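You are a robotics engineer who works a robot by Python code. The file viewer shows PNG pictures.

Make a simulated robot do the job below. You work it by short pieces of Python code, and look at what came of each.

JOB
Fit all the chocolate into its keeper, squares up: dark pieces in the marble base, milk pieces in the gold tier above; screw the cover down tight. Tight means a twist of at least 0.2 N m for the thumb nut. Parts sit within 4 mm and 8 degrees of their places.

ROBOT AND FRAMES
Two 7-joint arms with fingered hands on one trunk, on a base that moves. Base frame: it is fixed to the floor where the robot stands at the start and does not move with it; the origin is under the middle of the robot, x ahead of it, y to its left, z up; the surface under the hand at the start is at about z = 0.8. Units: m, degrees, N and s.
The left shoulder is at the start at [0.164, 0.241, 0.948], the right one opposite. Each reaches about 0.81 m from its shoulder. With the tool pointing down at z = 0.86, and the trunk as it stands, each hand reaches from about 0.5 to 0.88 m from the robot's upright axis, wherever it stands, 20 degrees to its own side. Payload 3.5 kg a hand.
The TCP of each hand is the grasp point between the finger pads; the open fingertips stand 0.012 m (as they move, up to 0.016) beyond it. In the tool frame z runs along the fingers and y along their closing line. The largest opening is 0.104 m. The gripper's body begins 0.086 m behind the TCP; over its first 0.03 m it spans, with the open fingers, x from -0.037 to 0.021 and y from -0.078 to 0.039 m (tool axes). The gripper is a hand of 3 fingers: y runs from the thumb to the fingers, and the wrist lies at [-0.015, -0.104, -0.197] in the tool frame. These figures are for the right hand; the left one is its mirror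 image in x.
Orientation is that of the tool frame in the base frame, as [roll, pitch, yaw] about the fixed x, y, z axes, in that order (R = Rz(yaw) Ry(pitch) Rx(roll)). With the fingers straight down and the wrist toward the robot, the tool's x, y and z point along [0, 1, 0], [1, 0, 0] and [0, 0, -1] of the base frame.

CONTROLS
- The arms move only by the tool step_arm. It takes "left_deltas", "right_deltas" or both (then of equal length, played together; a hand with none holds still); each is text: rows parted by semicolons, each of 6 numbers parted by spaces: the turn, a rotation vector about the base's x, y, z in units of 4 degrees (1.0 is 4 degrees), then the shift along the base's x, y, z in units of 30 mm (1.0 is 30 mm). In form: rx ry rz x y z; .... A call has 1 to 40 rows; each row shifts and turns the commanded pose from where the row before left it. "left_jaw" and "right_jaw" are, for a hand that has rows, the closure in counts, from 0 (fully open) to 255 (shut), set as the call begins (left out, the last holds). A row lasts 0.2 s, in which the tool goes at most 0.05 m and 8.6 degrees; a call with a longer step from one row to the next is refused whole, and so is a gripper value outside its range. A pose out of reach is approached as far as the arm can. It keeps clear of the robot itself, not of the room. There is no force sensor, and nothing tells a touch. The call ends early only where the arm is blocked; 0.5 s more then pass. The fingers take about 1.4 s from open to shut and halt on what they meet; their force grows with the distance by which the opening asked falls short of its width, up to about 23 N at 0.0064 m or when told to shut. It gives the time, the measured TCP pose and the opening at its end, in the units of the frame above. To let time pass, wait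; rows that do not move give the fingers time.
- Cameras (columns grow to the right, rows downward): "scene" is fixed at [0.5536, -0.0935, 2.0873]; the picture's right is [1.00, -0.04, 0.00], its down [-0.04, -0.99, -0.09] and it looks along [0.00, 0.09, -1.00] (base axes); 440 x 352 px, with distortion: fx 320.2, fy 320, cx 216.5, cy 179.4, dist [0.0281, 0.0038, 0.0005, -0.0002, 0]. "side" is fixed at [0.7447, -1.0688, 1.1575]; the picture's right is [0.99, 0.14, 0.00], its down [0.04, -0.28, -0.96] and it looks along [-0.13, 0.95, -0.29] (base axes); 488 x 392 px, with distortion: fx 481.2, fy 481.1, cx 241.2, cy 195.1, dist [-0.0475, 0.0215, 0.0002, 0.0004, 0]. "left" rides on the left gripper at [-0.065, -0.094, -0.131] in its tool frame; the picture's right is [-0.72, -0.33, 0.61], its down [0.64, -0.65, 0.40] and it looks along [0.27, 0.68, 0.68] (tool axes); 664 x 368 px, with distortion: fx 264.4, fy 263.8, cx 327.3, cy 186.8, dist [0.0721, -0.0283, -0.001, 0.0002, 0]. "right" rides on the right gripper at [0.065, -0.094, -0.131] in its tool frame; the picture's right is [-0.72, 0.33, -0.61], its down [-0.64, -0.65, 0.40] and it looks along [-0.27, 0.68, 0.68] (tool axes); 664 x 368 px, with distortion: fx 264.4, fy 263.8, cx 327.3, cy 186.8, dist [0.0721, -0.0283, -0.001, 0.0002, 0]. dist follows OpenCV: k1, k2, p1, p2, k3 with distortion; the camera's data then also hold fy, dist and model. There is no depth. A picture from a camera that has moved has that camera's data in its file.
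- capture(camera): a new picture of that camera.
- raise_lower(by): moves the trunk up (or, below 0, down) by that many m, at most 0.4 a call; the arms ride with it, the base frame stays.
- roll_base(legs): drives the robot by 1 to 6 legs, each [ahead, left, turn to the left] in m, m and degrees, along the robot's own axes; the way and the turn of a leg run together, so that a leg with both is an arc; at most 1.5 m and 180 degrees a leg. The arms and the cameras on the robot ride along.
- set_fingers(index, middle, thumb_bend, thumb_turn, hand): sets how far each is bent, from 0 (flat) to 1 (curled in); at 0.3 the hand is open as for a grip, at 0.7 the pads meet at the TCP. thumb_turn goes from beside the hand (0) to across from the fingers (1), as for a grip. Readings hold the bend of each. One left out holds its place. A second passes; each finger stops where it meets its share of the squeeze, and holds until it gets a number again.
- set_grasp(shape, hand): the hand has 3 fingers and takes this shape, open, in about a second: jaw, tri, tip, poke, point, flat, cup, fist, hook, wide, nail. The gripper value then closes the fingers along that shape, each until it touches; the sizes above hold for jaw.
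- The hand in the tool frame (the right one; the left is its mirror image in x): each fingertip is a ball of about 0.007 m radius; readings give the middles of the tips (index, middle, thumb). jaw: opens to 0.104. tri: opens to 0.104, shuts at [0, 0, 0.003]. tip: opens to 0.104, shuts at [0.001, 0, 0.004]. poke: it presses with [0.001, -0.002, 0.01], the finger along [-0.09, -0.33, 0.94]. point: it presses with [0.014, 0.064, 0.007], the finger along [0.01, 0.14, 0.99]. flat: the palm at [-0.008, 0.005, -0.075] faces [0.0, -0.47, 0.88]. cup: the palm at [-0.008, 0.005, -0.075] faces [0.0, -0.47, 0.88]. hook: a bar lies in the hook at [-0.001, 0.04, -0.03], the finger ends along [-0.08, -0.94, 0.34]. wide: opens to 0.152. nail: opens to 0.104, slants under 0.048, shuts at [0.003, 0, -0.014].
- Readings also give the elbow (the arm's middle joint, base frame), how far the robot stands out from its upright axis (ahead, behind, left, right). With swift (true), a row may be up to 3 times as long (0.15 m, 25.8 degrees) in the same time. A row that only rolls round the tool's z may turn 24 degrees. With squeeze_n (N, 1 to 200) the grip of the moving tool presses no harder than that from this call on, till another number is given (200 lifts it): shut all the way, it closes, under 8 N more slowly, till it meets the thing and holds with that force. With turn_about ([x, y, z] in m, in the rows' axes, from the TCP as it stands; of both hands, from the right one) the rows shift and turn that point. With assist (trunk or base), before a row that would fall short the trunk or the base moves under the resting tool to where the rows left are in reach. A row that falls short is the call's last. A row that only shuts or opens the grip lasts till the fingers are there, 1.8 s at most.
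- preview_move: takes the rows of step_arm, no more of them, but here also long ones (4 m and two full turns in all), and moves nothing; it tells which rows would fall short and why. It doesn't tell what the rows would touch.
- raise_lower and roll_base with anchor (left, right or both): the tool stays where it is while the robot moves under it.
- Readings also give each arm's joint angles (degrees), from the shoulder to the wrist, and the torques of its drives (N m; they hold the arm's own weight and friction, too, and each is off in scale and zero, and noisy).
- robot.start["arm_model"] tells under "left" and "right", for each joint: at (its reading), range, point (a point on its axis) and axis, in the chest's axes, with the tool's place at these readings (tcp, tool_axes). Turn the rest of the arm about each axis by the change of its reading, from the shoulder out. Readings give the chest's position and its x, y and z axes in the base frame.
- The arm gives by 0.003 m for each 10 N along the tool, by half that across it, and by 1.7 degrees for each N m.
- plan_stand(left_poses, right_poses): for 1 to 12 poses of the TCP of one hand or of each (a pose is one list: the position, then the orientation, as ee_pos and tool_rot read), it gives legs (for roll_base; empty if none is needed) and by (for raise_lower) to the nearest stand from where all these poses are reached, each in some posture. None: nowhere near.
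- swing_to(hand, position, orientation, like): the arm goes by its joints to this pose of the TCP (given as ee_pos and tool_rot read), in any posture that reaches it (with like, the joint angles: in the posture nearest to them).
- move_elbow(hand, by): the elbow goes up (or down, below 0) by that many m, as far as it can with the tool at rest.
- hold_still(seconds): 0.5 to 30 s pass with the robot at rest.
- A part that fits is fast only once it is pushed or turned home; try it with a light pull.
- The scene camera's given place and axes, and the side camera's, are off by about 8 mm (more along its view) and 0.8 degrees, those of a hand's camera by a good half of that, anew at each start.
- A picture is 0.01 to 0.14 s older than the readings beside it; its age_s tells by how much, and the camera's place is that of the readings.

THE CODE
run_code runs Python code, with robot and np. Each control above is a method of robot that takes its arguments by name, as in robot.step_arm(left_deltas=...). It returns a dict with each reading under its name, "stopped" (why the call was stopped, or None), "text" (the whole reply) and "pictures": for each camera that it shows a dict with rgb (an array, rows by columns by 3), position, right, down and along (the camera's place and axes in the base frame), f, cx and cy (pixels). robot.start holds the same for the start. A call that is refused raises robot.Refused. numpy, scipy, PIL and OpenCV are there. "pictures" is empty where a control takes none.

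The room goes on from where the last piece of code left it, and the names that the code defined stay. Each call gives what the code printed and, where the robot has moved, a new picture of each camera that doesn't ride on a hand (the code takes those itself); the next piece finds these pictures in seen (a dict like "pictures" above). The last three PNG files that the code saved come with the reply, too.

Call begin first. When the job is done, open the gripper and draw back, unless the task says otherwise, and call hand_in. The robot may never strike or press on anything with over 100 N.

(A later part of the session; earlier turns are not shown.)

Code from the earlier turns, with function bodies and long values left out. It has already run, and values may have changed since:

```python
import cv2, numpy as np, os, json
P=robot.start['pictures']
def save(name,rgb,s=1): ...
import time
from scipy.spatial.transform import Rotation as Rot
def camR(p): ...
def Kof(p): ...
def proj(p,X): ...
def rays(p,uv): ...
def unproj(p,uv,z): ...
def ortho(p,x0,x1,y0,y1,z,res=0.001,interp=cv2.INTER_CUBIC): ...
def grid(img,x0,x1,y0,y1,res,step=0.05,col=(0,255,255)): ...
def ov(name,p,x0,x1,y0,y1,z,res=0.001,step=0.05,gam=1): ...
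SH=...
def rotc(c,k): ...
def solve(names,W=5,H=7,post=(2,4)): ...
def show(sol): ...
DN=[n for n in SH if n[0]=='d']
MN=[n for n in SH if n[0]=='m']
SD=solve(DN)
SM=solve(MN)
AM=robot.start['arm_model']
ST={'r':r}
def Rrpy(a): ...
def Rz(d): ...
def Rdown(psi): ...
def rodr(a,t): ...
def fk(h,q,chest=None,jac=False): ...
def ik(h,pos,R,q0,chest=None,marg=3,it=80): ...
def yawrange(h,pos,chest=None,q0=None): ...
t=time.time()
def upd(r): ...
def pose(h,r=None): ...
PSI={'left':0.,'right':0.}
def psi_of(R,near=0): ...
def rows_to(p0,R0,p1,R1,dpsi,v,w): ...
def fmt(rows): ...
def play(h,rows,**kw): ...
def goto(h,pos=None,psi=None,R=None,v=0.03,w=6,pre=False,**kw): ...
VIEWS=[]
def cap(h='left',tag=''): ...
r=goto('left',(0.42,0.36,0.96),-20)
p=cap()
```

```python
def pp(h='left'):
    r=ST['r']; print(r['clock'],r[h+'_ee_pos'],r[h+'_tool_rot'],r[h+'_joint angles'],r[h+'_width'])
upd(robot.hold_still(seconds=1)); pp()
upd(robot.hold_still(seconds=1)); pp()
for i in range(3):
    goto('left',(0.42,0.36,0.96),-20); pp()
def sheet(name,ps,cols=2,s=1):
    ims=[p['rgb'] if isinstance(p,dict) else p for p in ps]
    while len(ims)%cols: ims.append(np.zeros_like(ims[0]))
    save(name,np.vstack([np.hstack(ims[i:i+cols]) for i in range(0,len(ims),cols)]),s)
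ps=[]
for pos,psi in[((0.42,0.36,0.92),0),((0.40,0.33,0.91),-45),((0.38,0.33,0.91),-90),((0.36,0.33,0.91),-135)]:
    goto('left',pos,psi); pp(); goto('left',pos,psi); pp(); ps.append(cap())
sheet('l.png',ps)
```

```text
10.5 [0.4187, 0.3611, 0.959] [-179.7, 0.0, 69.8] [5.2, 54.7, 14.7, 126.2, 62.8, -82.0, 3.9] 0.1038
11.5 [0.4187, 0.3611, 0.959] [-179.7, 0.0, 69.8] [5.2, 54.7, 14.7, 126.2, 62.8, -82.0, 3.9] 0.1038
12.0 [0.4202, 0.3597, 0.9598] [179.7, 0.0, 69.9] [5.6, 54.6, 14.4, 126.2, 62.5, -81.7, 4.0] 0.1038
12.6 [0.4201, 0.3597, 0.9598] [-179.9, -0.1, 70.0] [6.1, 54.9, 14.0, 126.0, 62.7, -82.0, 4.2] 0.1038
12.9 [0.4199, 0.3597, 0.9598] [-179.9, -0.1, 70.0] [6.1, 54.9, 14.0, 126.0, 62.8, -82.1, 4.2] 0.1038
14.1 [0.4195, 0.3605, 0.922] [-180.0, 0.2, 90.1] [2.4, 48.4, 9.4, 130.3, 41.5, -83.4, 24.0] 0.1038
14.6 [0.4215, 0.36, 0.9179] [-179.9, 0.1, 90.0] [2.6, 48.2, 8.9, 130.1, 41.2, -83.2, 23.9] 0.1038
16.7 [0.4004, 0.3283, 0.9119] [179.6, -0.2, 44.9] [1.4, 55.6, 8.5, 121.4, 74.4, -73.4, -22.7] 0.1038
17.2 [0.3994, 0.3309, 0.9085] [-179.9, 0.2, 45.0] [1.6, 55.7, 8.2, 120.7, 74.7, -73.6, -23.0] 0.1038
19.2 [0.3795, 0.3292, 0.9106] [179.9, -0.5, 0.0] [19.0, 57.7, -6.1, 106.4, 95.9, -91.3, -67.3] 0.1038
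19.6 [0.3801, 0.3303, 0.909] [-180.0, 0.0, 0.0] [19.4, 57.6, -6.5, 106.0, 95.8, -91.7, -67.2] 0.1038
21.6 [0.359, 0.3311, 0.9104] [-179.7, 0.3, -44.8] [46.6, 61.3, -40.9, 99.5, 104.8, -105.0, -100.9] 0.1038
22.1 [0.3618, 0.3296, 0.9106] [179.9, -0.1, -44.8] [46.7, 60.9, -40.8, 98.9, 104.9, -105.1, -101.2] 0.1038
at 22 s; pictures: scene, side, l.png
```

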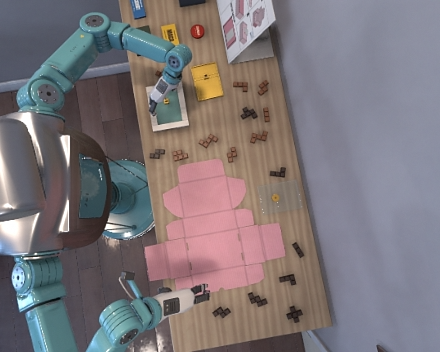

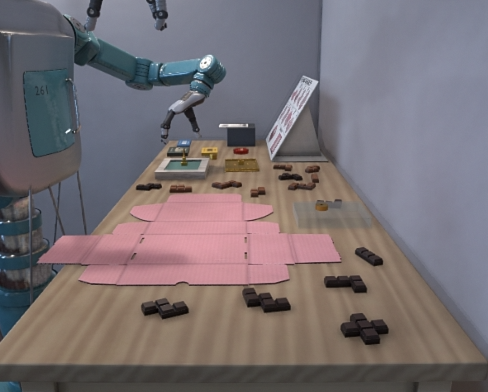

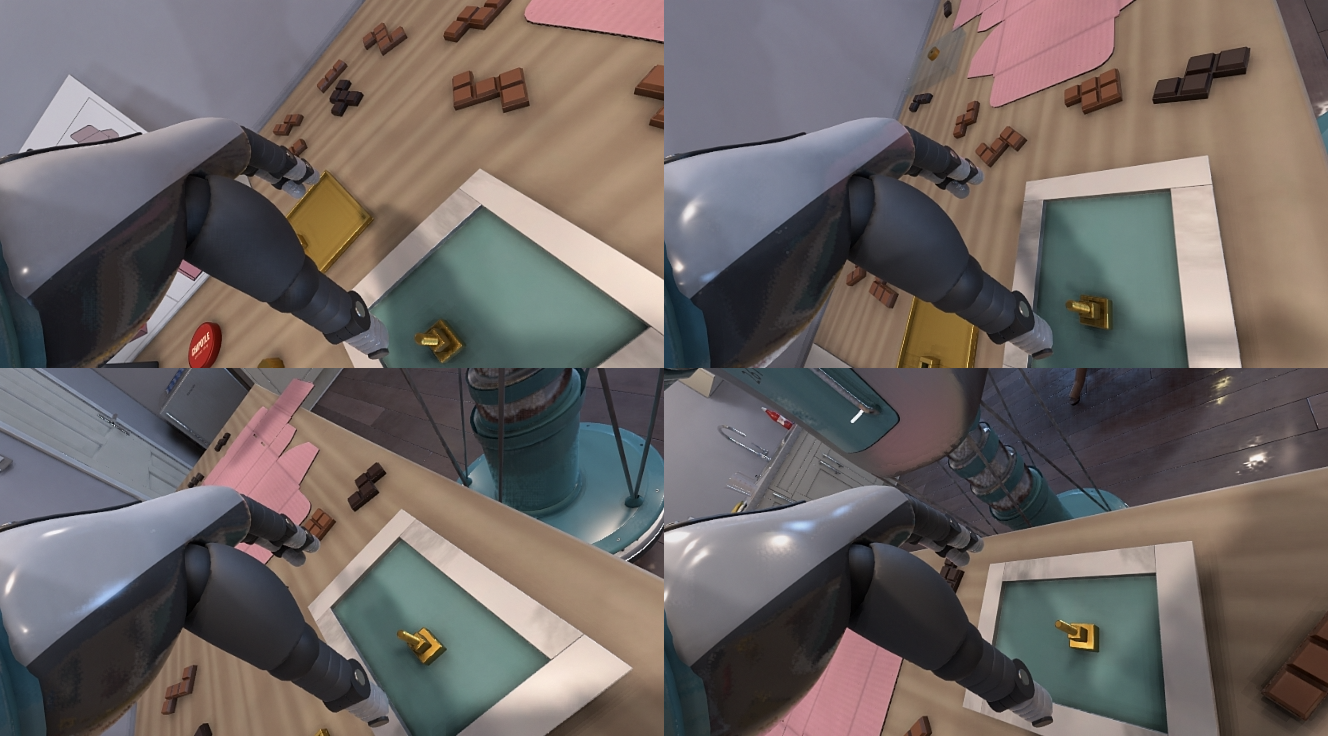

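```python
def goto(h,pos=None,psi=None,R=None,v=0.03,w=6,pre=False,settle=4,fix=0,tol=0.0005,**kw):
    p0,R0=pose(h); c=psi_of(R0,PSI[h])
    if pos is None: pos=p0
    pos=np.array(pos,float)
    if psi is None: psi=c if R is None else psi_of(R,c)
    if R is None: R=Rdown(psi)
    rows=rows_to(p0,R0,pos,R,psi-c,v,w)
    if pre: return robot.preview_move(**{h+'_deltas':fmt(rows[:40])})['text']
    r=play(h,rows+[np.zeros(6)]*settle,**kw)
    p,Rn=pose(h); e=np.linalg.norm(p-pos); ea=np.degrees(Rot.from_matrix(Rn@R.T).magnitude())
    if e>0.004 or ea>1.5: print('goto err',h,(p-pos).round(4),round(ea,1)); 
    elif fix and (e>tol or ea>0.3) and not r.get('stopped'): return goto(h,pos,psi,R,v,w,False,settle,fix-1,tol)
    return r
VIEWS.clear()
upd(robot.hold_still(seconds=1)); pp()
ps=[cap()]
for pos,psi in[((0.36,0.33,0.93),-175),((0.36,0.36,0.95),-140),((0.40,0.33,0.95),-100),((0.42,0.34,0.93),-70),((0.42,0.35,0.95),-40),((0.46,0.36,0.95),-10),((0.47,0.37,0.93),30)]:
    goto('left',pos,psi); pp(); ps.append(cap())
sheet('l.png',ps)
```

```text
23.1 [0.3617, 0.3298, 0.9107] [179.9, -0.1, -44.8] [46.7, 60.9, -40.8, 98.9, 104.9, -105.1, -101.1] 0.1038
25.4 [0.3598, 0.3299, 0.9312] [-179.9, 0.1, -85.0] [75.1, 58.5, -74.7, 100.5, 106.0, -113.5, -128.9] 0.1038
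27.5 [0.3614, 0.3593, 0.949] [179.9, -0.1, -50.2] [76.8, 70.0, -74.6, 97.4, 117.0, -101.4, -110.9] 0.1038
29.8 [0.3999, 0.3292, 0.9488] [-179.8, 0.4, -10.2] [73.6, 73.6, -71.5, 99.7, 119.1, -78.6, -79.6] 0.1038
31.9 [0.4206, 0.3421, 0.9318] [179.9, -0.4, 20.2] [72.4, 81.1, -76.2, 105.9, 113.9, -56.3, -56.7] 0.1038
34.0 [0.4178, 0.35, 0.9491] [179.7, 0.1, 50.0] [71.7, 89.5, -75.5, 119.3, 93.0, -43.9, -14.0] 0.1038
36.1 [0.4598, 0.3587, 0.9513] [-179.8, 0.2, 80.1] [71.4, 83.8, -73.4, 121.2, 62.4, -51.8, 35.7] 0.1038
38.4 [0.4702, 0.3709, 0.9276] [-179.9, 0.0, 120.0] [68.3, 73.0, -73.9, 122.1, 40.0, -78.8, 84.1] 0.1038
at 38 s; pictures: scene, side, l.png
```

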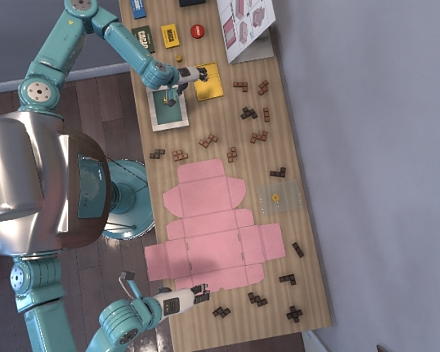

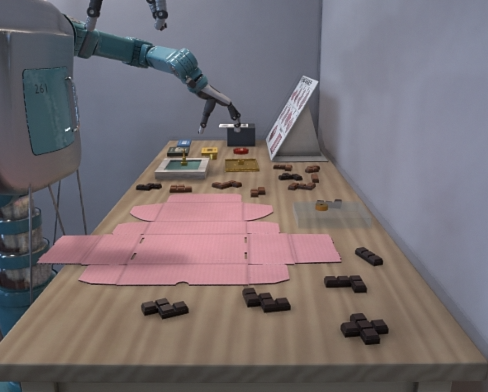

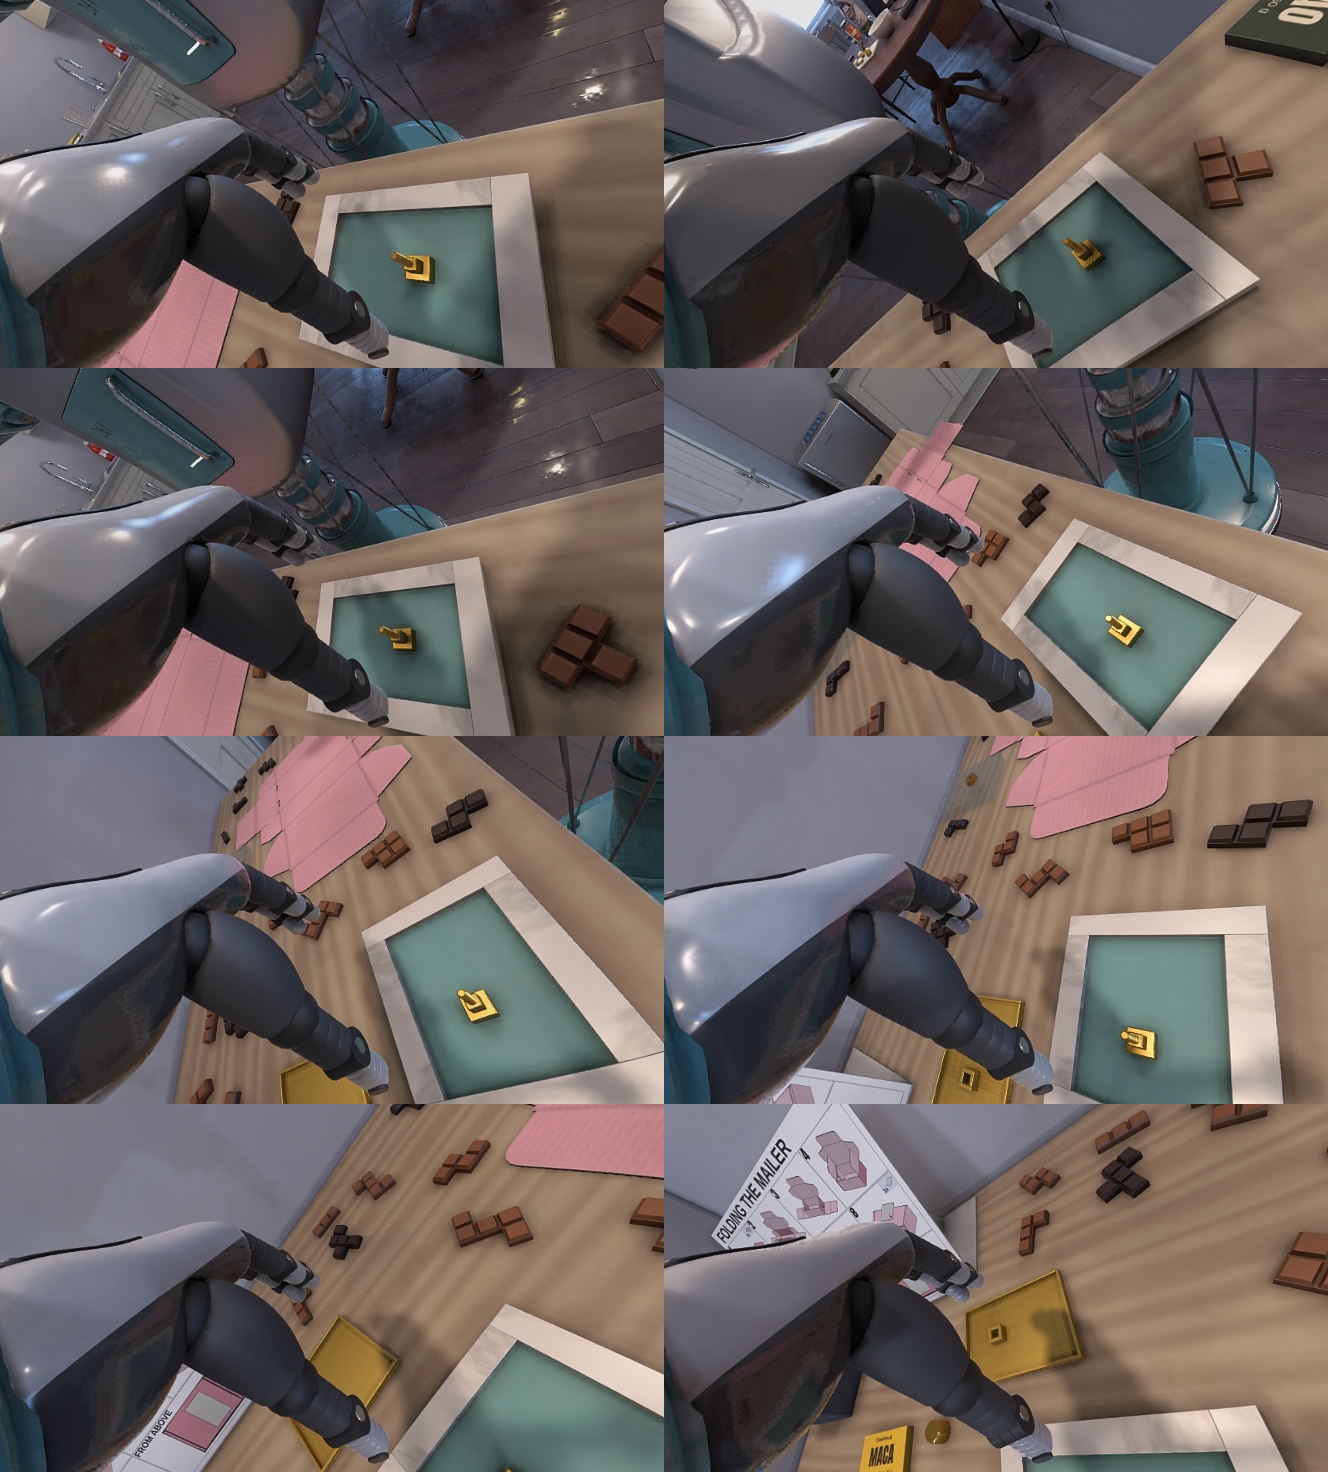

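```python
def Rt(psi,tx=0,ty=0): return Rdown(psi)@Rot.from_rotvec(np.radians([tx,ty,0])).as_matrix()
ps=[]
for pos,psi,tx,ty in[((0.42,0.33,0.93),-40,25,0),((0.38,0.30,0.93),-70,30,-15),((0.39,0.34,0.92),-90,0,-25),((0.39,0.40,0.92),-90,-25,0),((0.40,0.38,0.91),-60,-20,25),((0.40,0.36,0.92),-90,10,25)]:
    t=goto('left',pos,psi,Rt(psi,tx,ty),pre=True)
    if not t.startswith('every'): print(t); continue
    goto('left',pos,psi,Rt(psi,tx,ty)); pp(); ps.append(cap())
sheet('l.png',ps)
```

```text
42.5 [0.4222, 0.3291, 0.93] [-155.2, -0.3, 49.7] [76.8, 68.3, -75.8, 110.7, 80.8, -76.0, 1.4] 0.1038
45.0 [0.3803, 0.2995, 0.9301] [-149.2, 14.2, 24.2] [76.7, 60.8, -76.1, 105.7, 95.0, -88.3, -21.6] 0.1038
47.7 [0.3891, 0.3385, 0.9197] [-179.9, 25.1, -0.1] [67.9, 61.6, -68.8, 79.5, 119.9, -93.8, -66.8] 0.1038
goto err left [-0.0028  0.0019  0.0025] 0.4
49.8 [0.3872, 0.4019, 0.9225] [155.1, 0.2, -0.3] [51.5, 75.6, -61.4, 72.1, 146.4, -86.3, -108.7] 0.1038
52.8 [0.4016, 0.3801, 0.9067] [158.3, -24.5, 34.7] [96.4, 100.3, -122.9, 114.5, 164.9, -19.9, -129.4] 0.1038
55.8 [0.4012, 0.3601, 0.9223] [-168.9, -25.2, -2.7] [80.9, 91.4, -92.1, 121.4, 97.9, -41.7, -76.7] 0.1038
at 56 s; pictures: scene, side, l.png
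```

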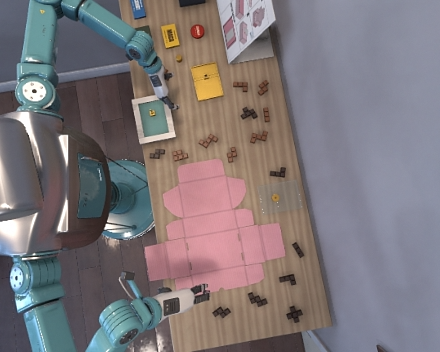

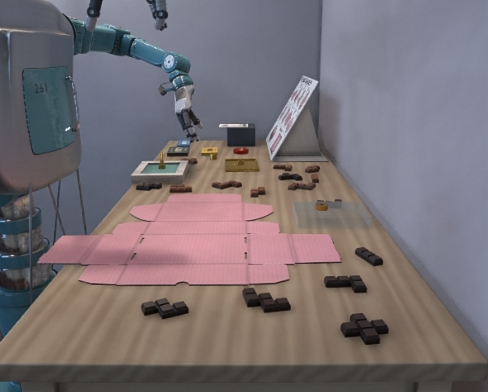

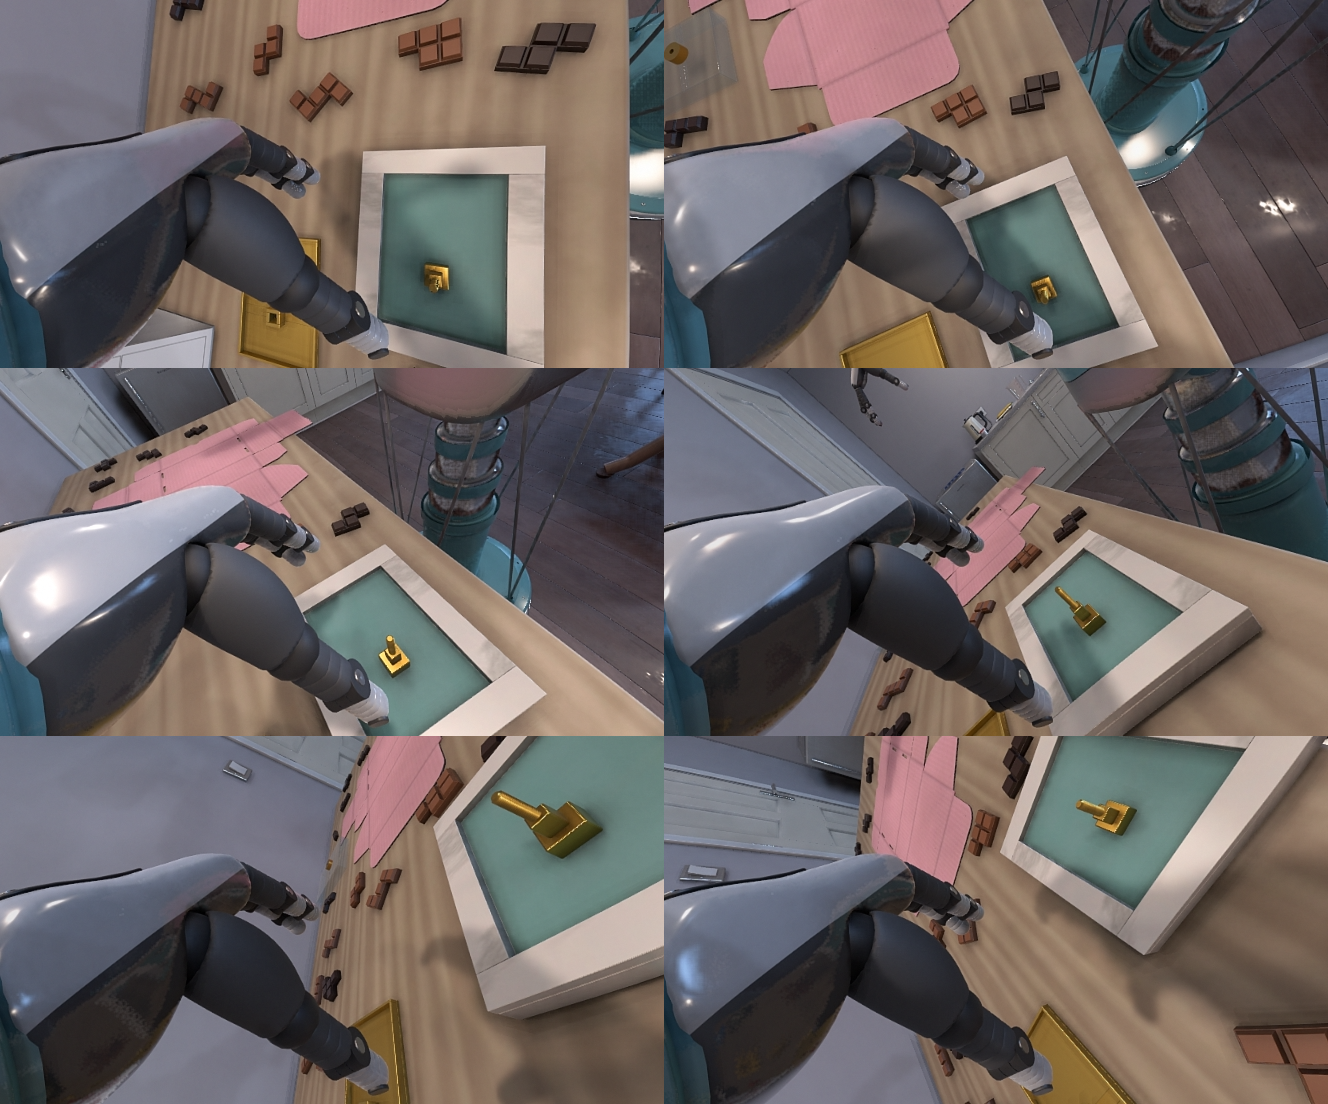

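```python
a=ov(None,P['scene'],0.15,0.65,0.05,0.65,0.8,0.0008); b=ov(None,seen['scene'],0.15,0.65,0.05,0.65,0.8,0.0008)
save('a.png',np.hstack([a,b]))
save('b.png',seen['side']['rgb'][110:220,110:290],7)
print(ST['r']['text'])
for v in VIEWS[-4:]: print(v['rd']['left_joint angles'], v['rd']['chest position'],v['rd']['left_elbow'])
```

```text
clock: 55.8
left_ee_pos: [0.4012, 0.3601, 0.9223]
left_tool_rot: [-168.9, -25.2, -2.7]
left_width: 0.1038
left_shape: jaw
left_bend: [0.3, 0.3, 0.3, 0.97]
left_fingertips: [[-0.0064, 0.0575, 0.0034], [0.0111, 0.0594, 0.004], [-0.0001, -0.0591, 0.0022]]
left_joint angles: [80.9, 91.4, -92.1, 121.4, 97.9, -41.7, -76.7]
left_joint torques: [5.9, 3.39, 7.19, 0.3, 0.32, 0.47, 0.1]
left_elbow: [0.0889, 0.5435, 1.2038]
right_ee_pos: [0.4474, -0.2998, 1.2018]
right_tool_rot: [179.9, 0.1, 90.1]
right_width: 0.1037
right_shape: jaw
right_bend: [0.3, 0.3, 0.3, 0.97]
right_fingertips: [[0.0061, 0.0582, 0.0032], [-0.0115, 0.0596, 0.0041], [0.0003, -0.0589, 0.0021]]
right_joint angles: [126.0, 68.2, -83.7, 118.8, -93.3, 90.3, -129.8]
right_joint torques: [8.21, -3.71, 4.5, -1.56, -0.39, -0.44, 0.03]
right_elbow: [0.1824, -0.5105, 1.2749]
left joints allow a turn about the tool's z of: [190.0, -30.0]
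trunk travel left (down, up): [-0.304, 0.45]
robot x, y, heading: [0.0011, -0.0038, 0.1]
stands out: [0.524, 0.24, 0.606, 0.577]
chest position: [0.0442, 0.001, 1.2104]
chest axes: [[0.9924, 0.0, -0.1233], [0.0, 1.0, 0.0], [0.1233, 0.0, 0.9924]]
[67.9, 61.6, -68.8, 79.5, 119.9, -93.8, -66.8] [0.0449, 0.0003, 1.2087] [0.214, 0.4933, 1.1326]
[51.5, 75.6, -61.4, 72.1, 146.4, -86.3, -108.7] [0.0442, 0.001, 1.2104] [0.1435, 0.5244, 1.1499]
[96.4, 100.3, -122.9, 114.5, 164.9, -19.9, -129.4] [0.0442, 0.001, 1.2104] [0.0336, 0.5408, 1.1939]
[80.9, 91.4, -92.1, 121.4, 97.9, -41.7, -76.7] [0.0442, 0.001, 1.2104] [0.0889, 0.5435, 1.2038]
at 56 s; pictures: a.png, b.png
```

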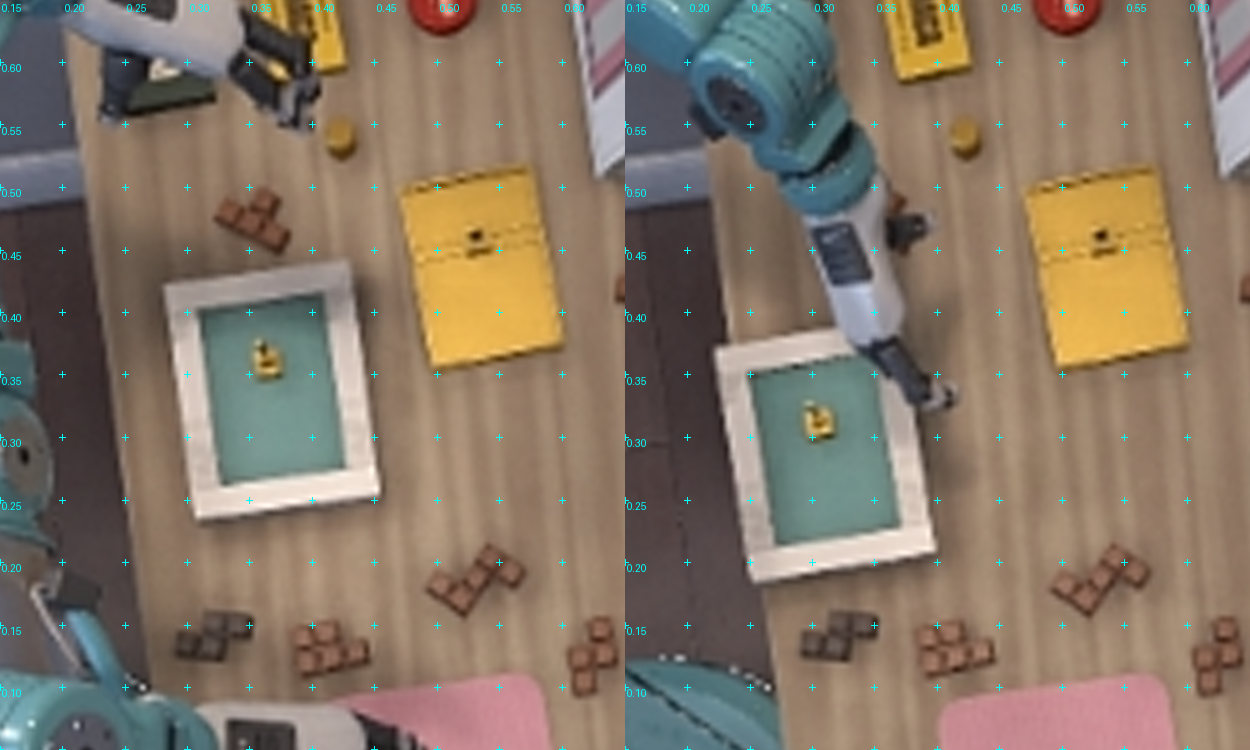

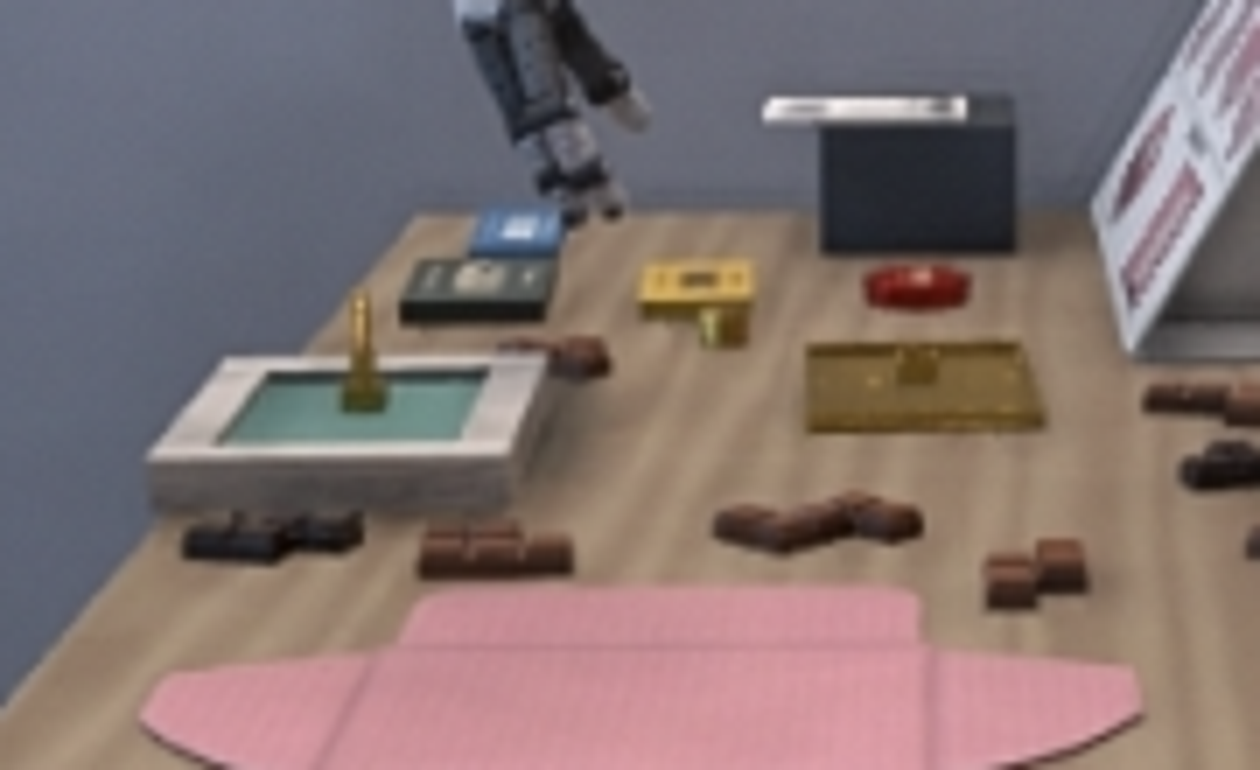

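```python
p0,R0=pose('left')
goto('left',p0+[0,0,0.08],None,R0,v=0.02); pp()
goto('left',(0.40,0.33,1.0),-70,v=0.02,w=4); pp()
goto('left',(0.37,0.30,0.96),-70,v=0.015,w=4); pp()
p=cap()
# hand mask for open jaw from low variance is unreliable; draw by hand (2x picture coords)
HM=np.zeros((368,664),np.uint8)
poly=np.array([(0,300),(280,258),(410,228),(480,240),(590,295),(648,345),(635,378),(612,402),(570,400),(540,385),(590,450),(620,505),(700,575),(745,610),(785,670),(785,720),(735,728),(640,690),(540,615),(440,575),(380,540),(330,620),(180,736),(0,736)])/2
cv2.fillPoly(HM,[poly.astype(np.int32)],1)
im=p['rgb'].copy(); im[HM>0]//=2
save('l.png',im,2)
v=VIEWS[12]; save('a.png',v['rgb'][:200,400:664],5)
v=VIEWS[11]; save('b.png',v['rgb'][150:368,330:620],5)
```

```text
57.5 [0.4014, 0.3586, 1.0016] [-168.9, -25.2, -2.6] [87.0, 94.1, -81.9, 124.4, 104.1, -55.1, -72.9] 0.1038
60.8 [0.4014, 0.3306, 1.0015] [-179.9, 0.2, 20.2] [86.2, 84.8, -80.4, 112.5, 115.7, -62.9, -48.9] 0.1038
62.7 [0.3695, 0.3016, 0.959] [-179.9, 0.2, 20.2] [80.7, 87.1, -83.9, 122.0, 109.3, -52.9, -44.6] 0.1038
at 63 s; pictures: scene, side, l.png, a.png, b.png
```

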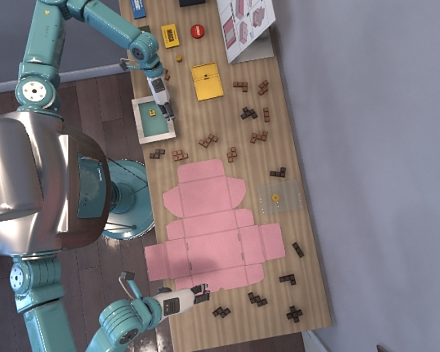

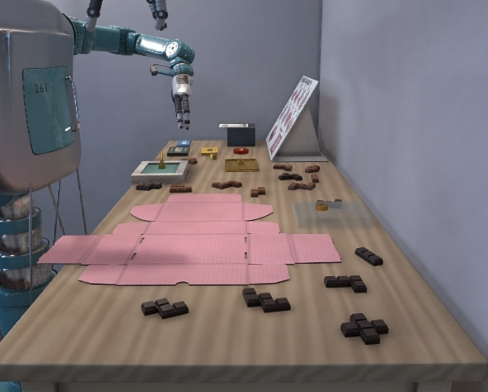

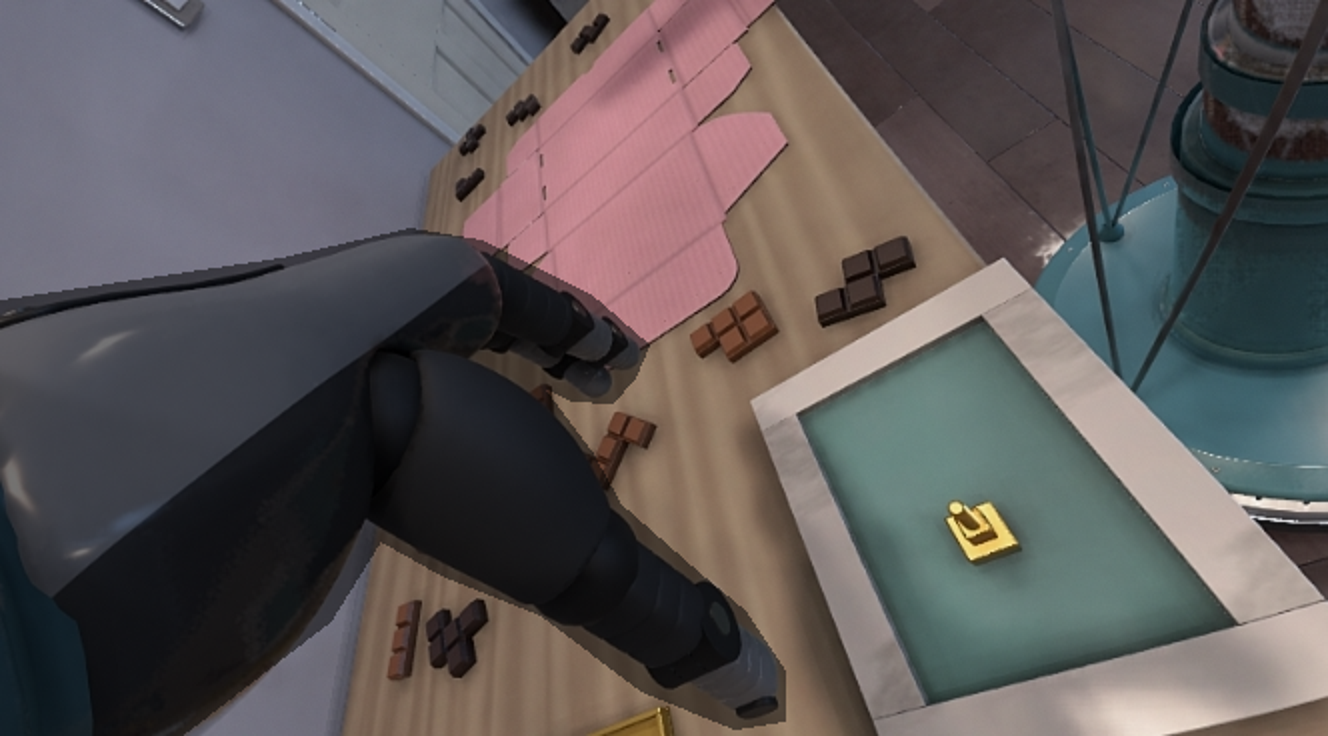

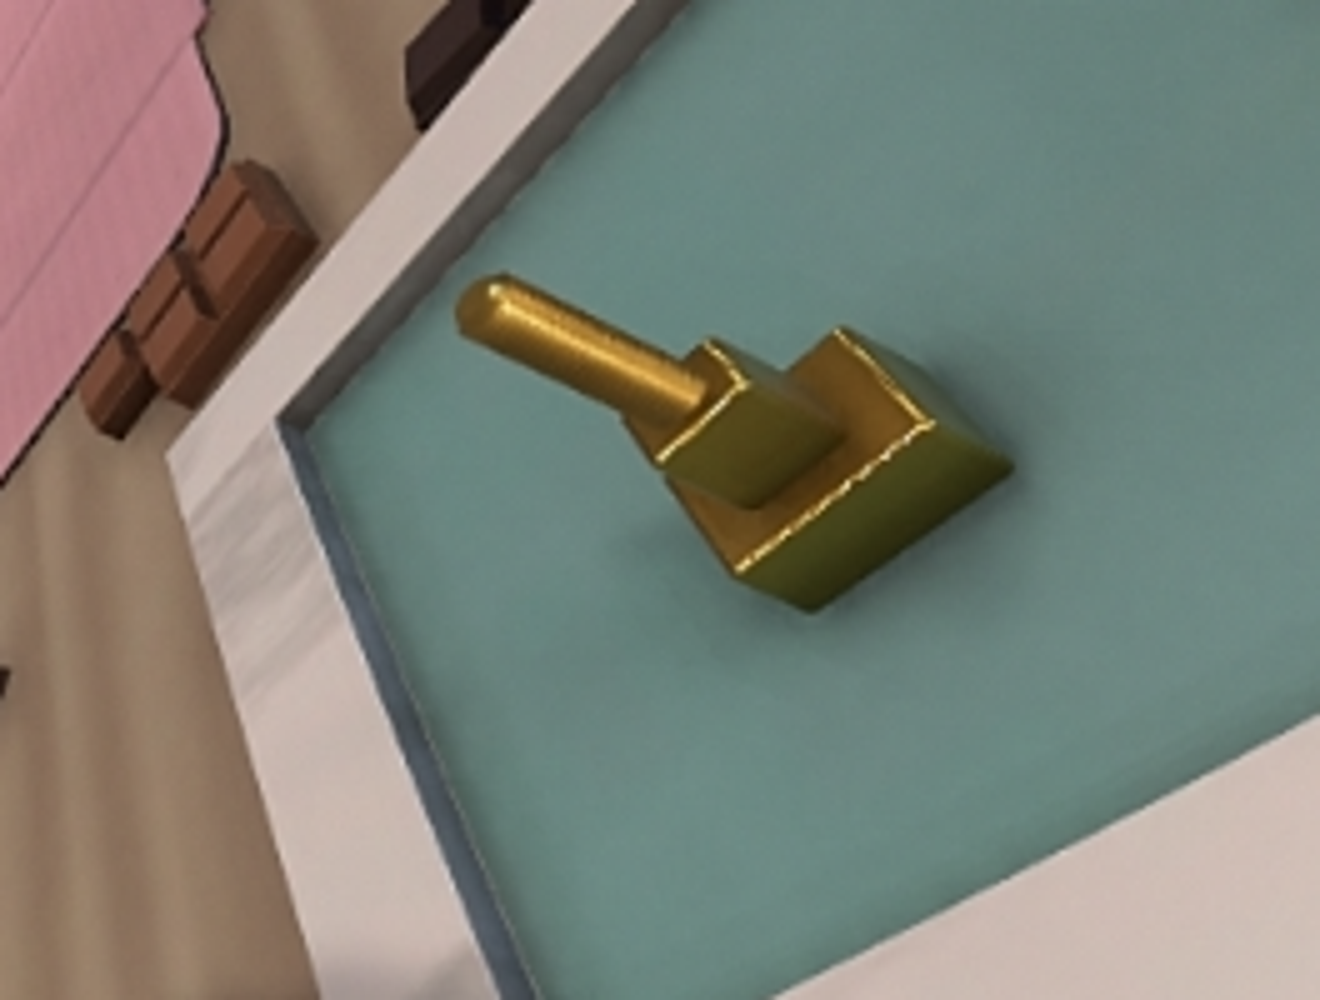

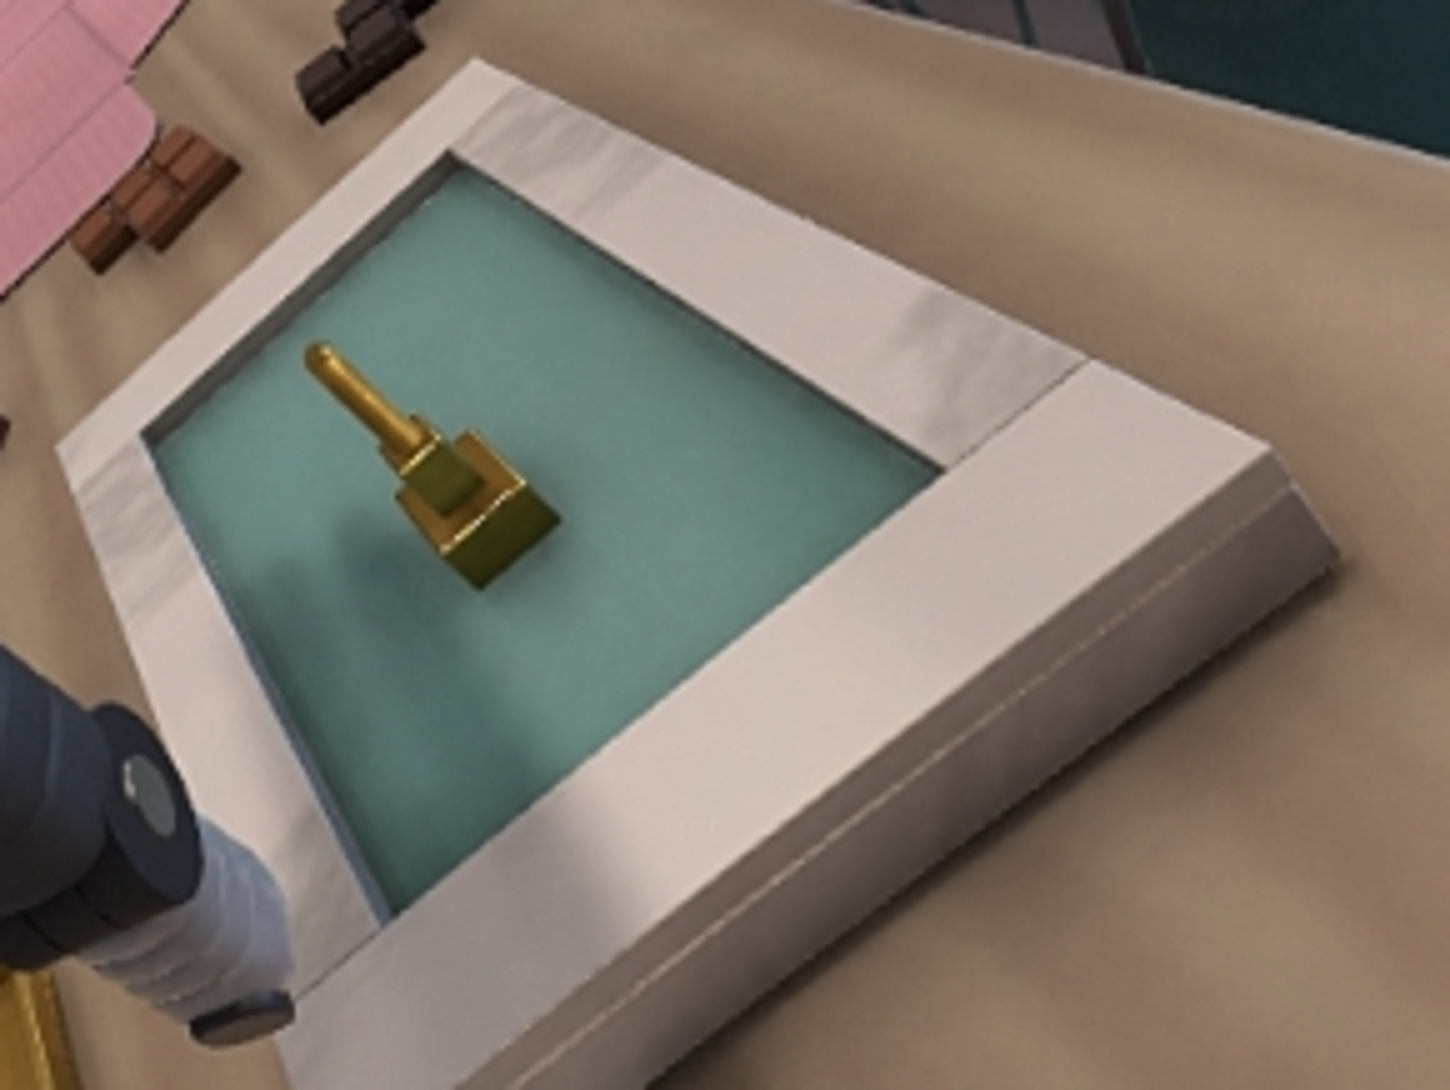

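```python
from scipy.optimize import least_squares, minimize
from scipy.ndimage import map_coordinates, gaussian_filter
# nominal hand-eye from the views
HE0={}
Rs=[v['tR'].T@camR(v) for v in VIEWS]; ts=[v['tR'].T@(v['position']-v['tp']) for v in VIEWS]
HE0['left']=(Rot.from_matrix(Rs).mean().as_matrix(),np.mean(ts,0)); print(HE0, np.std(ts,0))
def camwith(p,he,dv=None):
    # he: 6 (rotvec in cam frame, shift in tool frame); dv: 6 pose error of tool in base (about TCP)
    R0,t0=HE0[p['h']]
    Rtool=camR(p)@R0.T; ptool=p['position']-Rtool@t0
    if dv is not None:
        Rtool=Rot.from_rotvec(dv[:3]).as_matrix()@Rtool; ptool=ptool+dv[3:]
    Rc=Rtool@R0@Rot.from_rotvec(he[:3]).as_matrix(); q=dict(p)
    q['position']=ptool+Rtool@(t0+he[3:]); q['right'],q['down'],q['along']=Rc.T
    return q
def lum(p):
    if 'L' not in p: p['L']=gaussian_filter(p['rgb'].astype(float).mean(2),0.6)
    return p['L']
def find_edges(p,cam,A,B,inward,srch,mask=None,thr=4,step=4,ch=None):
    # edge A-B (3D), brighter toward 3D direction 'inward'
    L=lum(p) if ch is None else ch
    ua,ub=proj(cam,A),proj(cam,B)
    n=int(np.clip(np.linalg.norm(ua-ub)/step,3,80))
    s=np.linspace(0.06,0.94,n)[:,None]; X=A+(B-A)*s
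    u=proj(cam,X); t=proj(cam,X+(B-A)*1e-3)-u; t/=np.linalg.norm(t,axis=1,keepdims=True)+1e-12
    nn=np.c_[-t[:,1],t[:,0]]; sg=np.sign(((proj(cam,X+inward*1e-3)-u)*nn).sum(1)); nn*=sg[:,None]
    o=np.arange(-srch,srch+.01,0.25); out=[]
    for i in range(n):
        pts=u[i]+o[:,None]*nn[i]
        if pts.min()<2 or pts[:,0].max()>L.shape[1]-3 or pts[:,1].max()>L.shape[0]-3: continue
        if mask is not None and mask[pts[:,1].round().astype(int),pts[:,0].round().astype(int)].any(): continue
        g=0
        for k in(-1,0,1):
            a=pts+k*t[i]+0.5*nn[i]; b=pts+k*t[i]-0.5*nn[i]
            g=g+map_coordinates(L,a.T[::-1],order=1)-map_coordinates(L,b.T[::-1],order=1)
        g=gaussian_filter(g/3,1.5); j=g.argmax()
        if g[j]<thr or j in(0,len(g)-1): continue
        d=0.5*(g[j-1]-g[j+1])/(g[j-1]-2*g[j]+g[j+1]-1e-9)
        out.append(np.r_[s[i,0],u[i]+(o[j]+0.25*d)*nn[i],nn[i]])
    return np.array(out).reshape(-1,5)
def rect_edges(x,y,th,z,w,l,sgn):
    R=Rz(th); c=[np.array([x,y,z])+R@[a*w/2,b*l/2,0] for a,b in((-1,-1),(1,-1),(1,1),(-1,1))]
    ins=[R@v for v in((0,1,0),(-1,0,0),(0,-1,0),(1,0,0))]
    return [(c[i],c[(i+1)%4],ins[i]*sgn) for i in range(4)]
def base_edges(b,dim): return rect_edges(*b,dim[0],dim[1],dim[2],-1)+rect_edges(*b,dim[0],dim[3],dim[4],1)
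CV=VIEWS[:15]; grp=[0]*12+[1]*3
x0=np.r_[np.zeros(6),0.365,0.335,7.5,0.308,0.286,7.7,0.82,0.103,0.143,0.147,0.187,np.zeros(6*len(CV))]
def unpack(x): return x[:6],[x[6:9],x[9:12]],x[12:17],x[17:].reshape(-1,6)
def runcal(x0,srchs,sp=0.0005,sr=0.0015):
    for srch in srchs:
        he,bs,dim,dv=unpack(x0); obs=[]
        for i,v in enumerate(CV):
            cam=camwith(v,he,dv[i]); obs.append([find_edges(v,cam,*e,srch,HM,step=8) for e in base_edges(bs[grp[i]],dim)])
        def resv(x,i):
            he,bs,dim,dv=unpack(x); cam=camwith(CV[i],he,dv[i]); E=base_edges(bs[grp[i]],dim)
            X=np.vstack([A+(B-A)*o[:,:1] for (A,B,_),o in zip(E,obs[i])]); O=np.vstack(obs[i])
            return ((proj(cam,X)-O[:,1:3])*O[:,3:5]).sum(1)
        def res(x):
            he,bs,dim,dv=unpack(x)
            return np.r_[np.concatenate([resv(x,i) for i in range(len(CV))])/0.5,(dv/np.r_[[sr]*3,[sp]*3]).ravel(),he/np.r_[[0.01]*3,[0.005]*3]]
        s=least_squares(res,x0,loss='soft_l1',x_scale='jac',max_nfev=15); x0=s.x
        print(srch,[round(float(np.median(np.abs(resv(x0,i)))),2) for i in range(len(CV))])
    return x0
t=time.time(); xc=runcal(x0,[12,8,4,2.5]); print(time.time()-t)
he,bs,dim,dv=unpack(xc); np.set_printoptions(suppress=True,linewidth=150,precision=4)
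print(np.degrees(he[:3]),he[3:],bs,dim); print(np.c_[np.degrees(dv[:,:3]),dv[:,3:]*1000].round(2))
```

```text
{'left': (array([[-0.71938034,  0.64048619,  0.26882962],
       [-0.32597943, -0.65304621,  0.68357008],
       [ 0.61337536,  0.40411395,  0.67857393]]), array([-0.06542666, -0.09314311, -0.13210223]))} [0.00098212 0.00097651 0.00080565]
12 [0.35, 0.13, 0.11, 0.18, 0.14, 0.13, 0.07, 0.1, 0.11, 0.07, 0.1, 0.39, 0.31, 0.15, 0.13]
8 [0.18, 0.07, 0.1, 0.07, 0.06, 0.08, 0.05, 0.1, 0.08, 0.05, 0.06, 0.32, 0.07, 0.1, 0.05]
4 [0.18, 0.05, 0.08, 0.07, 0.05, 0.09, 0.06, 0.1, 0.07, 0.05, 0.06, 0.2, 0.07, 0.1, 0.05]
2.5 [0.18, 0.05, 0.08, 0.07, 0.05, 0.09, 0.06, 0.1, 0.07, 0.06, 0.06, 0.2, 0.07, 0.09, 0.05]
26.56210684776306
[-0.2852  0.5099  0.2587] [-0.0003  0.0005  0.0013] [array([0.3622, 0.3346, 7.6575]), array([0.3049, 0.2862, 9.182 ])] [0.8252 0.1017 0.1421 0.147  0.1875]
[[-0.04  0.02 -0.05 -0.37 -0.77 -0.68]
 [ 0.   -0.04  0.06  0.37 -0.17 -0.13]
 [-0.02 -0.01 -0.03 -0.14  0.85  0.15]
 [ 0.04  0.03 -0.01 -0.1   0.88  0.15]
 [-0.02 -0.03  0.03  1.64  0.03 -0.64]
 [ 0.03  0.04 -0.02 -0.46  1.5   0.06]
 [-0.07  0.02  0.04 -0.14 -0.63  0.3 ]
 [ 0.01  0.01  0.19 -0.1   0.36  0.24]
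 [-0.05 -0.   -0.05 -0.1  -0.46 -0.92]
 [ 0.   -0.03 -0.02  0.3   0.8  -0.13]
 [-0.02 -0.03 -0.02  0.83 -0.33  1.45]
 [ 1.05  0.05 -0.04 -0.3  -4.23  0.54]
 [ 0.02 -0.02  0.01  0.05  0.06 -1.26]
 [-0.02 -0.01 -0.05 -0.12  0.37  0.27]
 [-0.08 -0.    0.03  0.07 -0.52  0.06]]
at 63 s; pictures: none, as the robot has not moved
```

```python
R0,t0=HE0['left']
for i,v in enumerate(CV):
    Rtool=camR(v)@R0.T; ptool=v['position']-Rtool@t0
    pf,Rf=fk('left',v['rd']['left_joint angles'],(np.array(v['rd']['chest position']),np.array(v['rd']['chest axes']).T))
    print(i,'read-cam',((v['tp']-ptool)*1000).round(1),np.degrees(Rot.from_matrix(v['tR']@Rtool.T).as_rotvec()).round(2),' fit',(dv[i,3:]*1000).round(1),' fk-cam',((pf-ptool)*1000).round(1),v['age_s'])
for i in range(3):
    q=robot.capture(camera='left'); print(q.keys(), q['pictures']['left']['position'],q['pictures']['left']['along'])
print(VIEWS[-1]['position'])
r=upd(robot.hold_still(seconds=1)); pp(); q=robot.capture(camera='left'); print(q['pictures']['left']['position'])
```

```text
0 read-cam [-1.6 -0.1 -0. ] [-0.07 -0.   -0.03]  fit [-0.4 -0.8 -0.7]  fk-cam [-1.9 -0.7 -0.4] 0.055
1 read-cam [-0.9  0.8 -0.2] [0.02 0.02 0.19]  fit [ 0.4 -0.2 -0.1]  fk-cam [-1.3  0.4 -0.2] 0.023
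2 read-cam [-0.3  0.5 -0. ] [-0.05 -0.08 -0.08]  fit [-0.1  0.9  0.2]  fk-cam [-1.1  1.  -0.5] 0.024
3 read-cam [-1.4  0.3 -0.7] [0.09 0.19 0.03]  fit [-0.1  0.9  0.1]  fk-cam [-0.2  1.1 -0.2] 0.025
4 read-cam [2.3 0.4 0.3] [ 0.07 -0.11  0.  ]  fit [ 1.6  0.  -0.6]  fk-cam [ 1.2  0.  -0.1] 0.026
5 read-cam [-0.9  2.6 -0.3] [-0.02 -0.02 -0.03]  fit [-0.5  1.5  0.1]  fk-cam [-0.7  1.7  0.3] 0.027
6 read-cam [ 0.  -0.3  0.7] [0.   0.07 0.07]  fit [-0.1 -0.6  0.3]  fk-cam [-0.5  0.3  0.5] 0.028
7 read-cam [-0.3  1.6 -0.1] [ 0.01 -0.03  0.21]  fit [-0.1  0.4  0.2]  fk-cam [-0.1  2.6  0.5] 0.029
8 read-cam [-0.5  0.3 -0.8] [-0.09 -0.04 -0.06]  fit [-0.1 -0.5 -0.9]  fk-cam [ 0.1  0.2 -2.1] 0.031
9 read-cam [ 1.   0.7 -0.8] [ 0.09 -0.13 -0.02]  fit [ 0.3  0.8 -0.1]  fk-cam [ 0.7  1.3 -1.9] 0.032
10 read-cam [ 0.  -1.8  1. ] [ 0.01 -0.02 -0.02]  fit [ 0.8 -0.3  1.5]  fk-cam [ 1.4 -0.6  1.2] 0.033
11 read-cam [-1.4  1.4  0.7] [-0.    0.16 -0.15]  fit [-0.3 -4.2  0.5]  fk-cam [-1.6  2.7 -0.4] 0.034
12 read-cam [ 0.  -0.1 -1.8] [ 0.04 -0.07 -0.1 ]  fit [ 0.   0.1 -1.3]  fk-cam [ 0.3  1.3 -0.9] 0.042
13 read-cam [-0.8  0.2  0.9] [ 0.06 -0.01 -0.09]  fit [-0.1  0.4  0.3]  fk-cam [-0.6  1.8 -0.3] 0.037
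14 read-cam [0.4 0.5 0.2] [ 0.    0.03 -0.05]  fit [ 0.1 -0.5  0.1]  fk-cam [-0.1  1.2 -0.7] 0.041
dict_keys(['stopped', 'text', 'taken', 'pictures']) [0.2759 0.3658 1.0912] [ 0.4865 -0.548  -0.6804]
dict_keys(['stopped', 'text', 'taken', 'pictures']) [0.2759 0.3658 1.0912] [ 0.4865 -0.548  -0.6804]
dict_keys(['stopped', 'text', 'taken', 'pictures']) [0.2759 0.3658 1.0912] [ 0.4865 -0.548  -0.6804]
[0.2759 0.3658 1.0912]
63.7 [0.3696, 0.3016, 0.9591] [-179.9, 0.2, 20.2] [80.7, 87.1, -83.9, 122.0, 109.3, -52.9, -44.6] 0.1038
[0.2759 0.3659 1.0912]
at 64 s; pictures: scene, side
```

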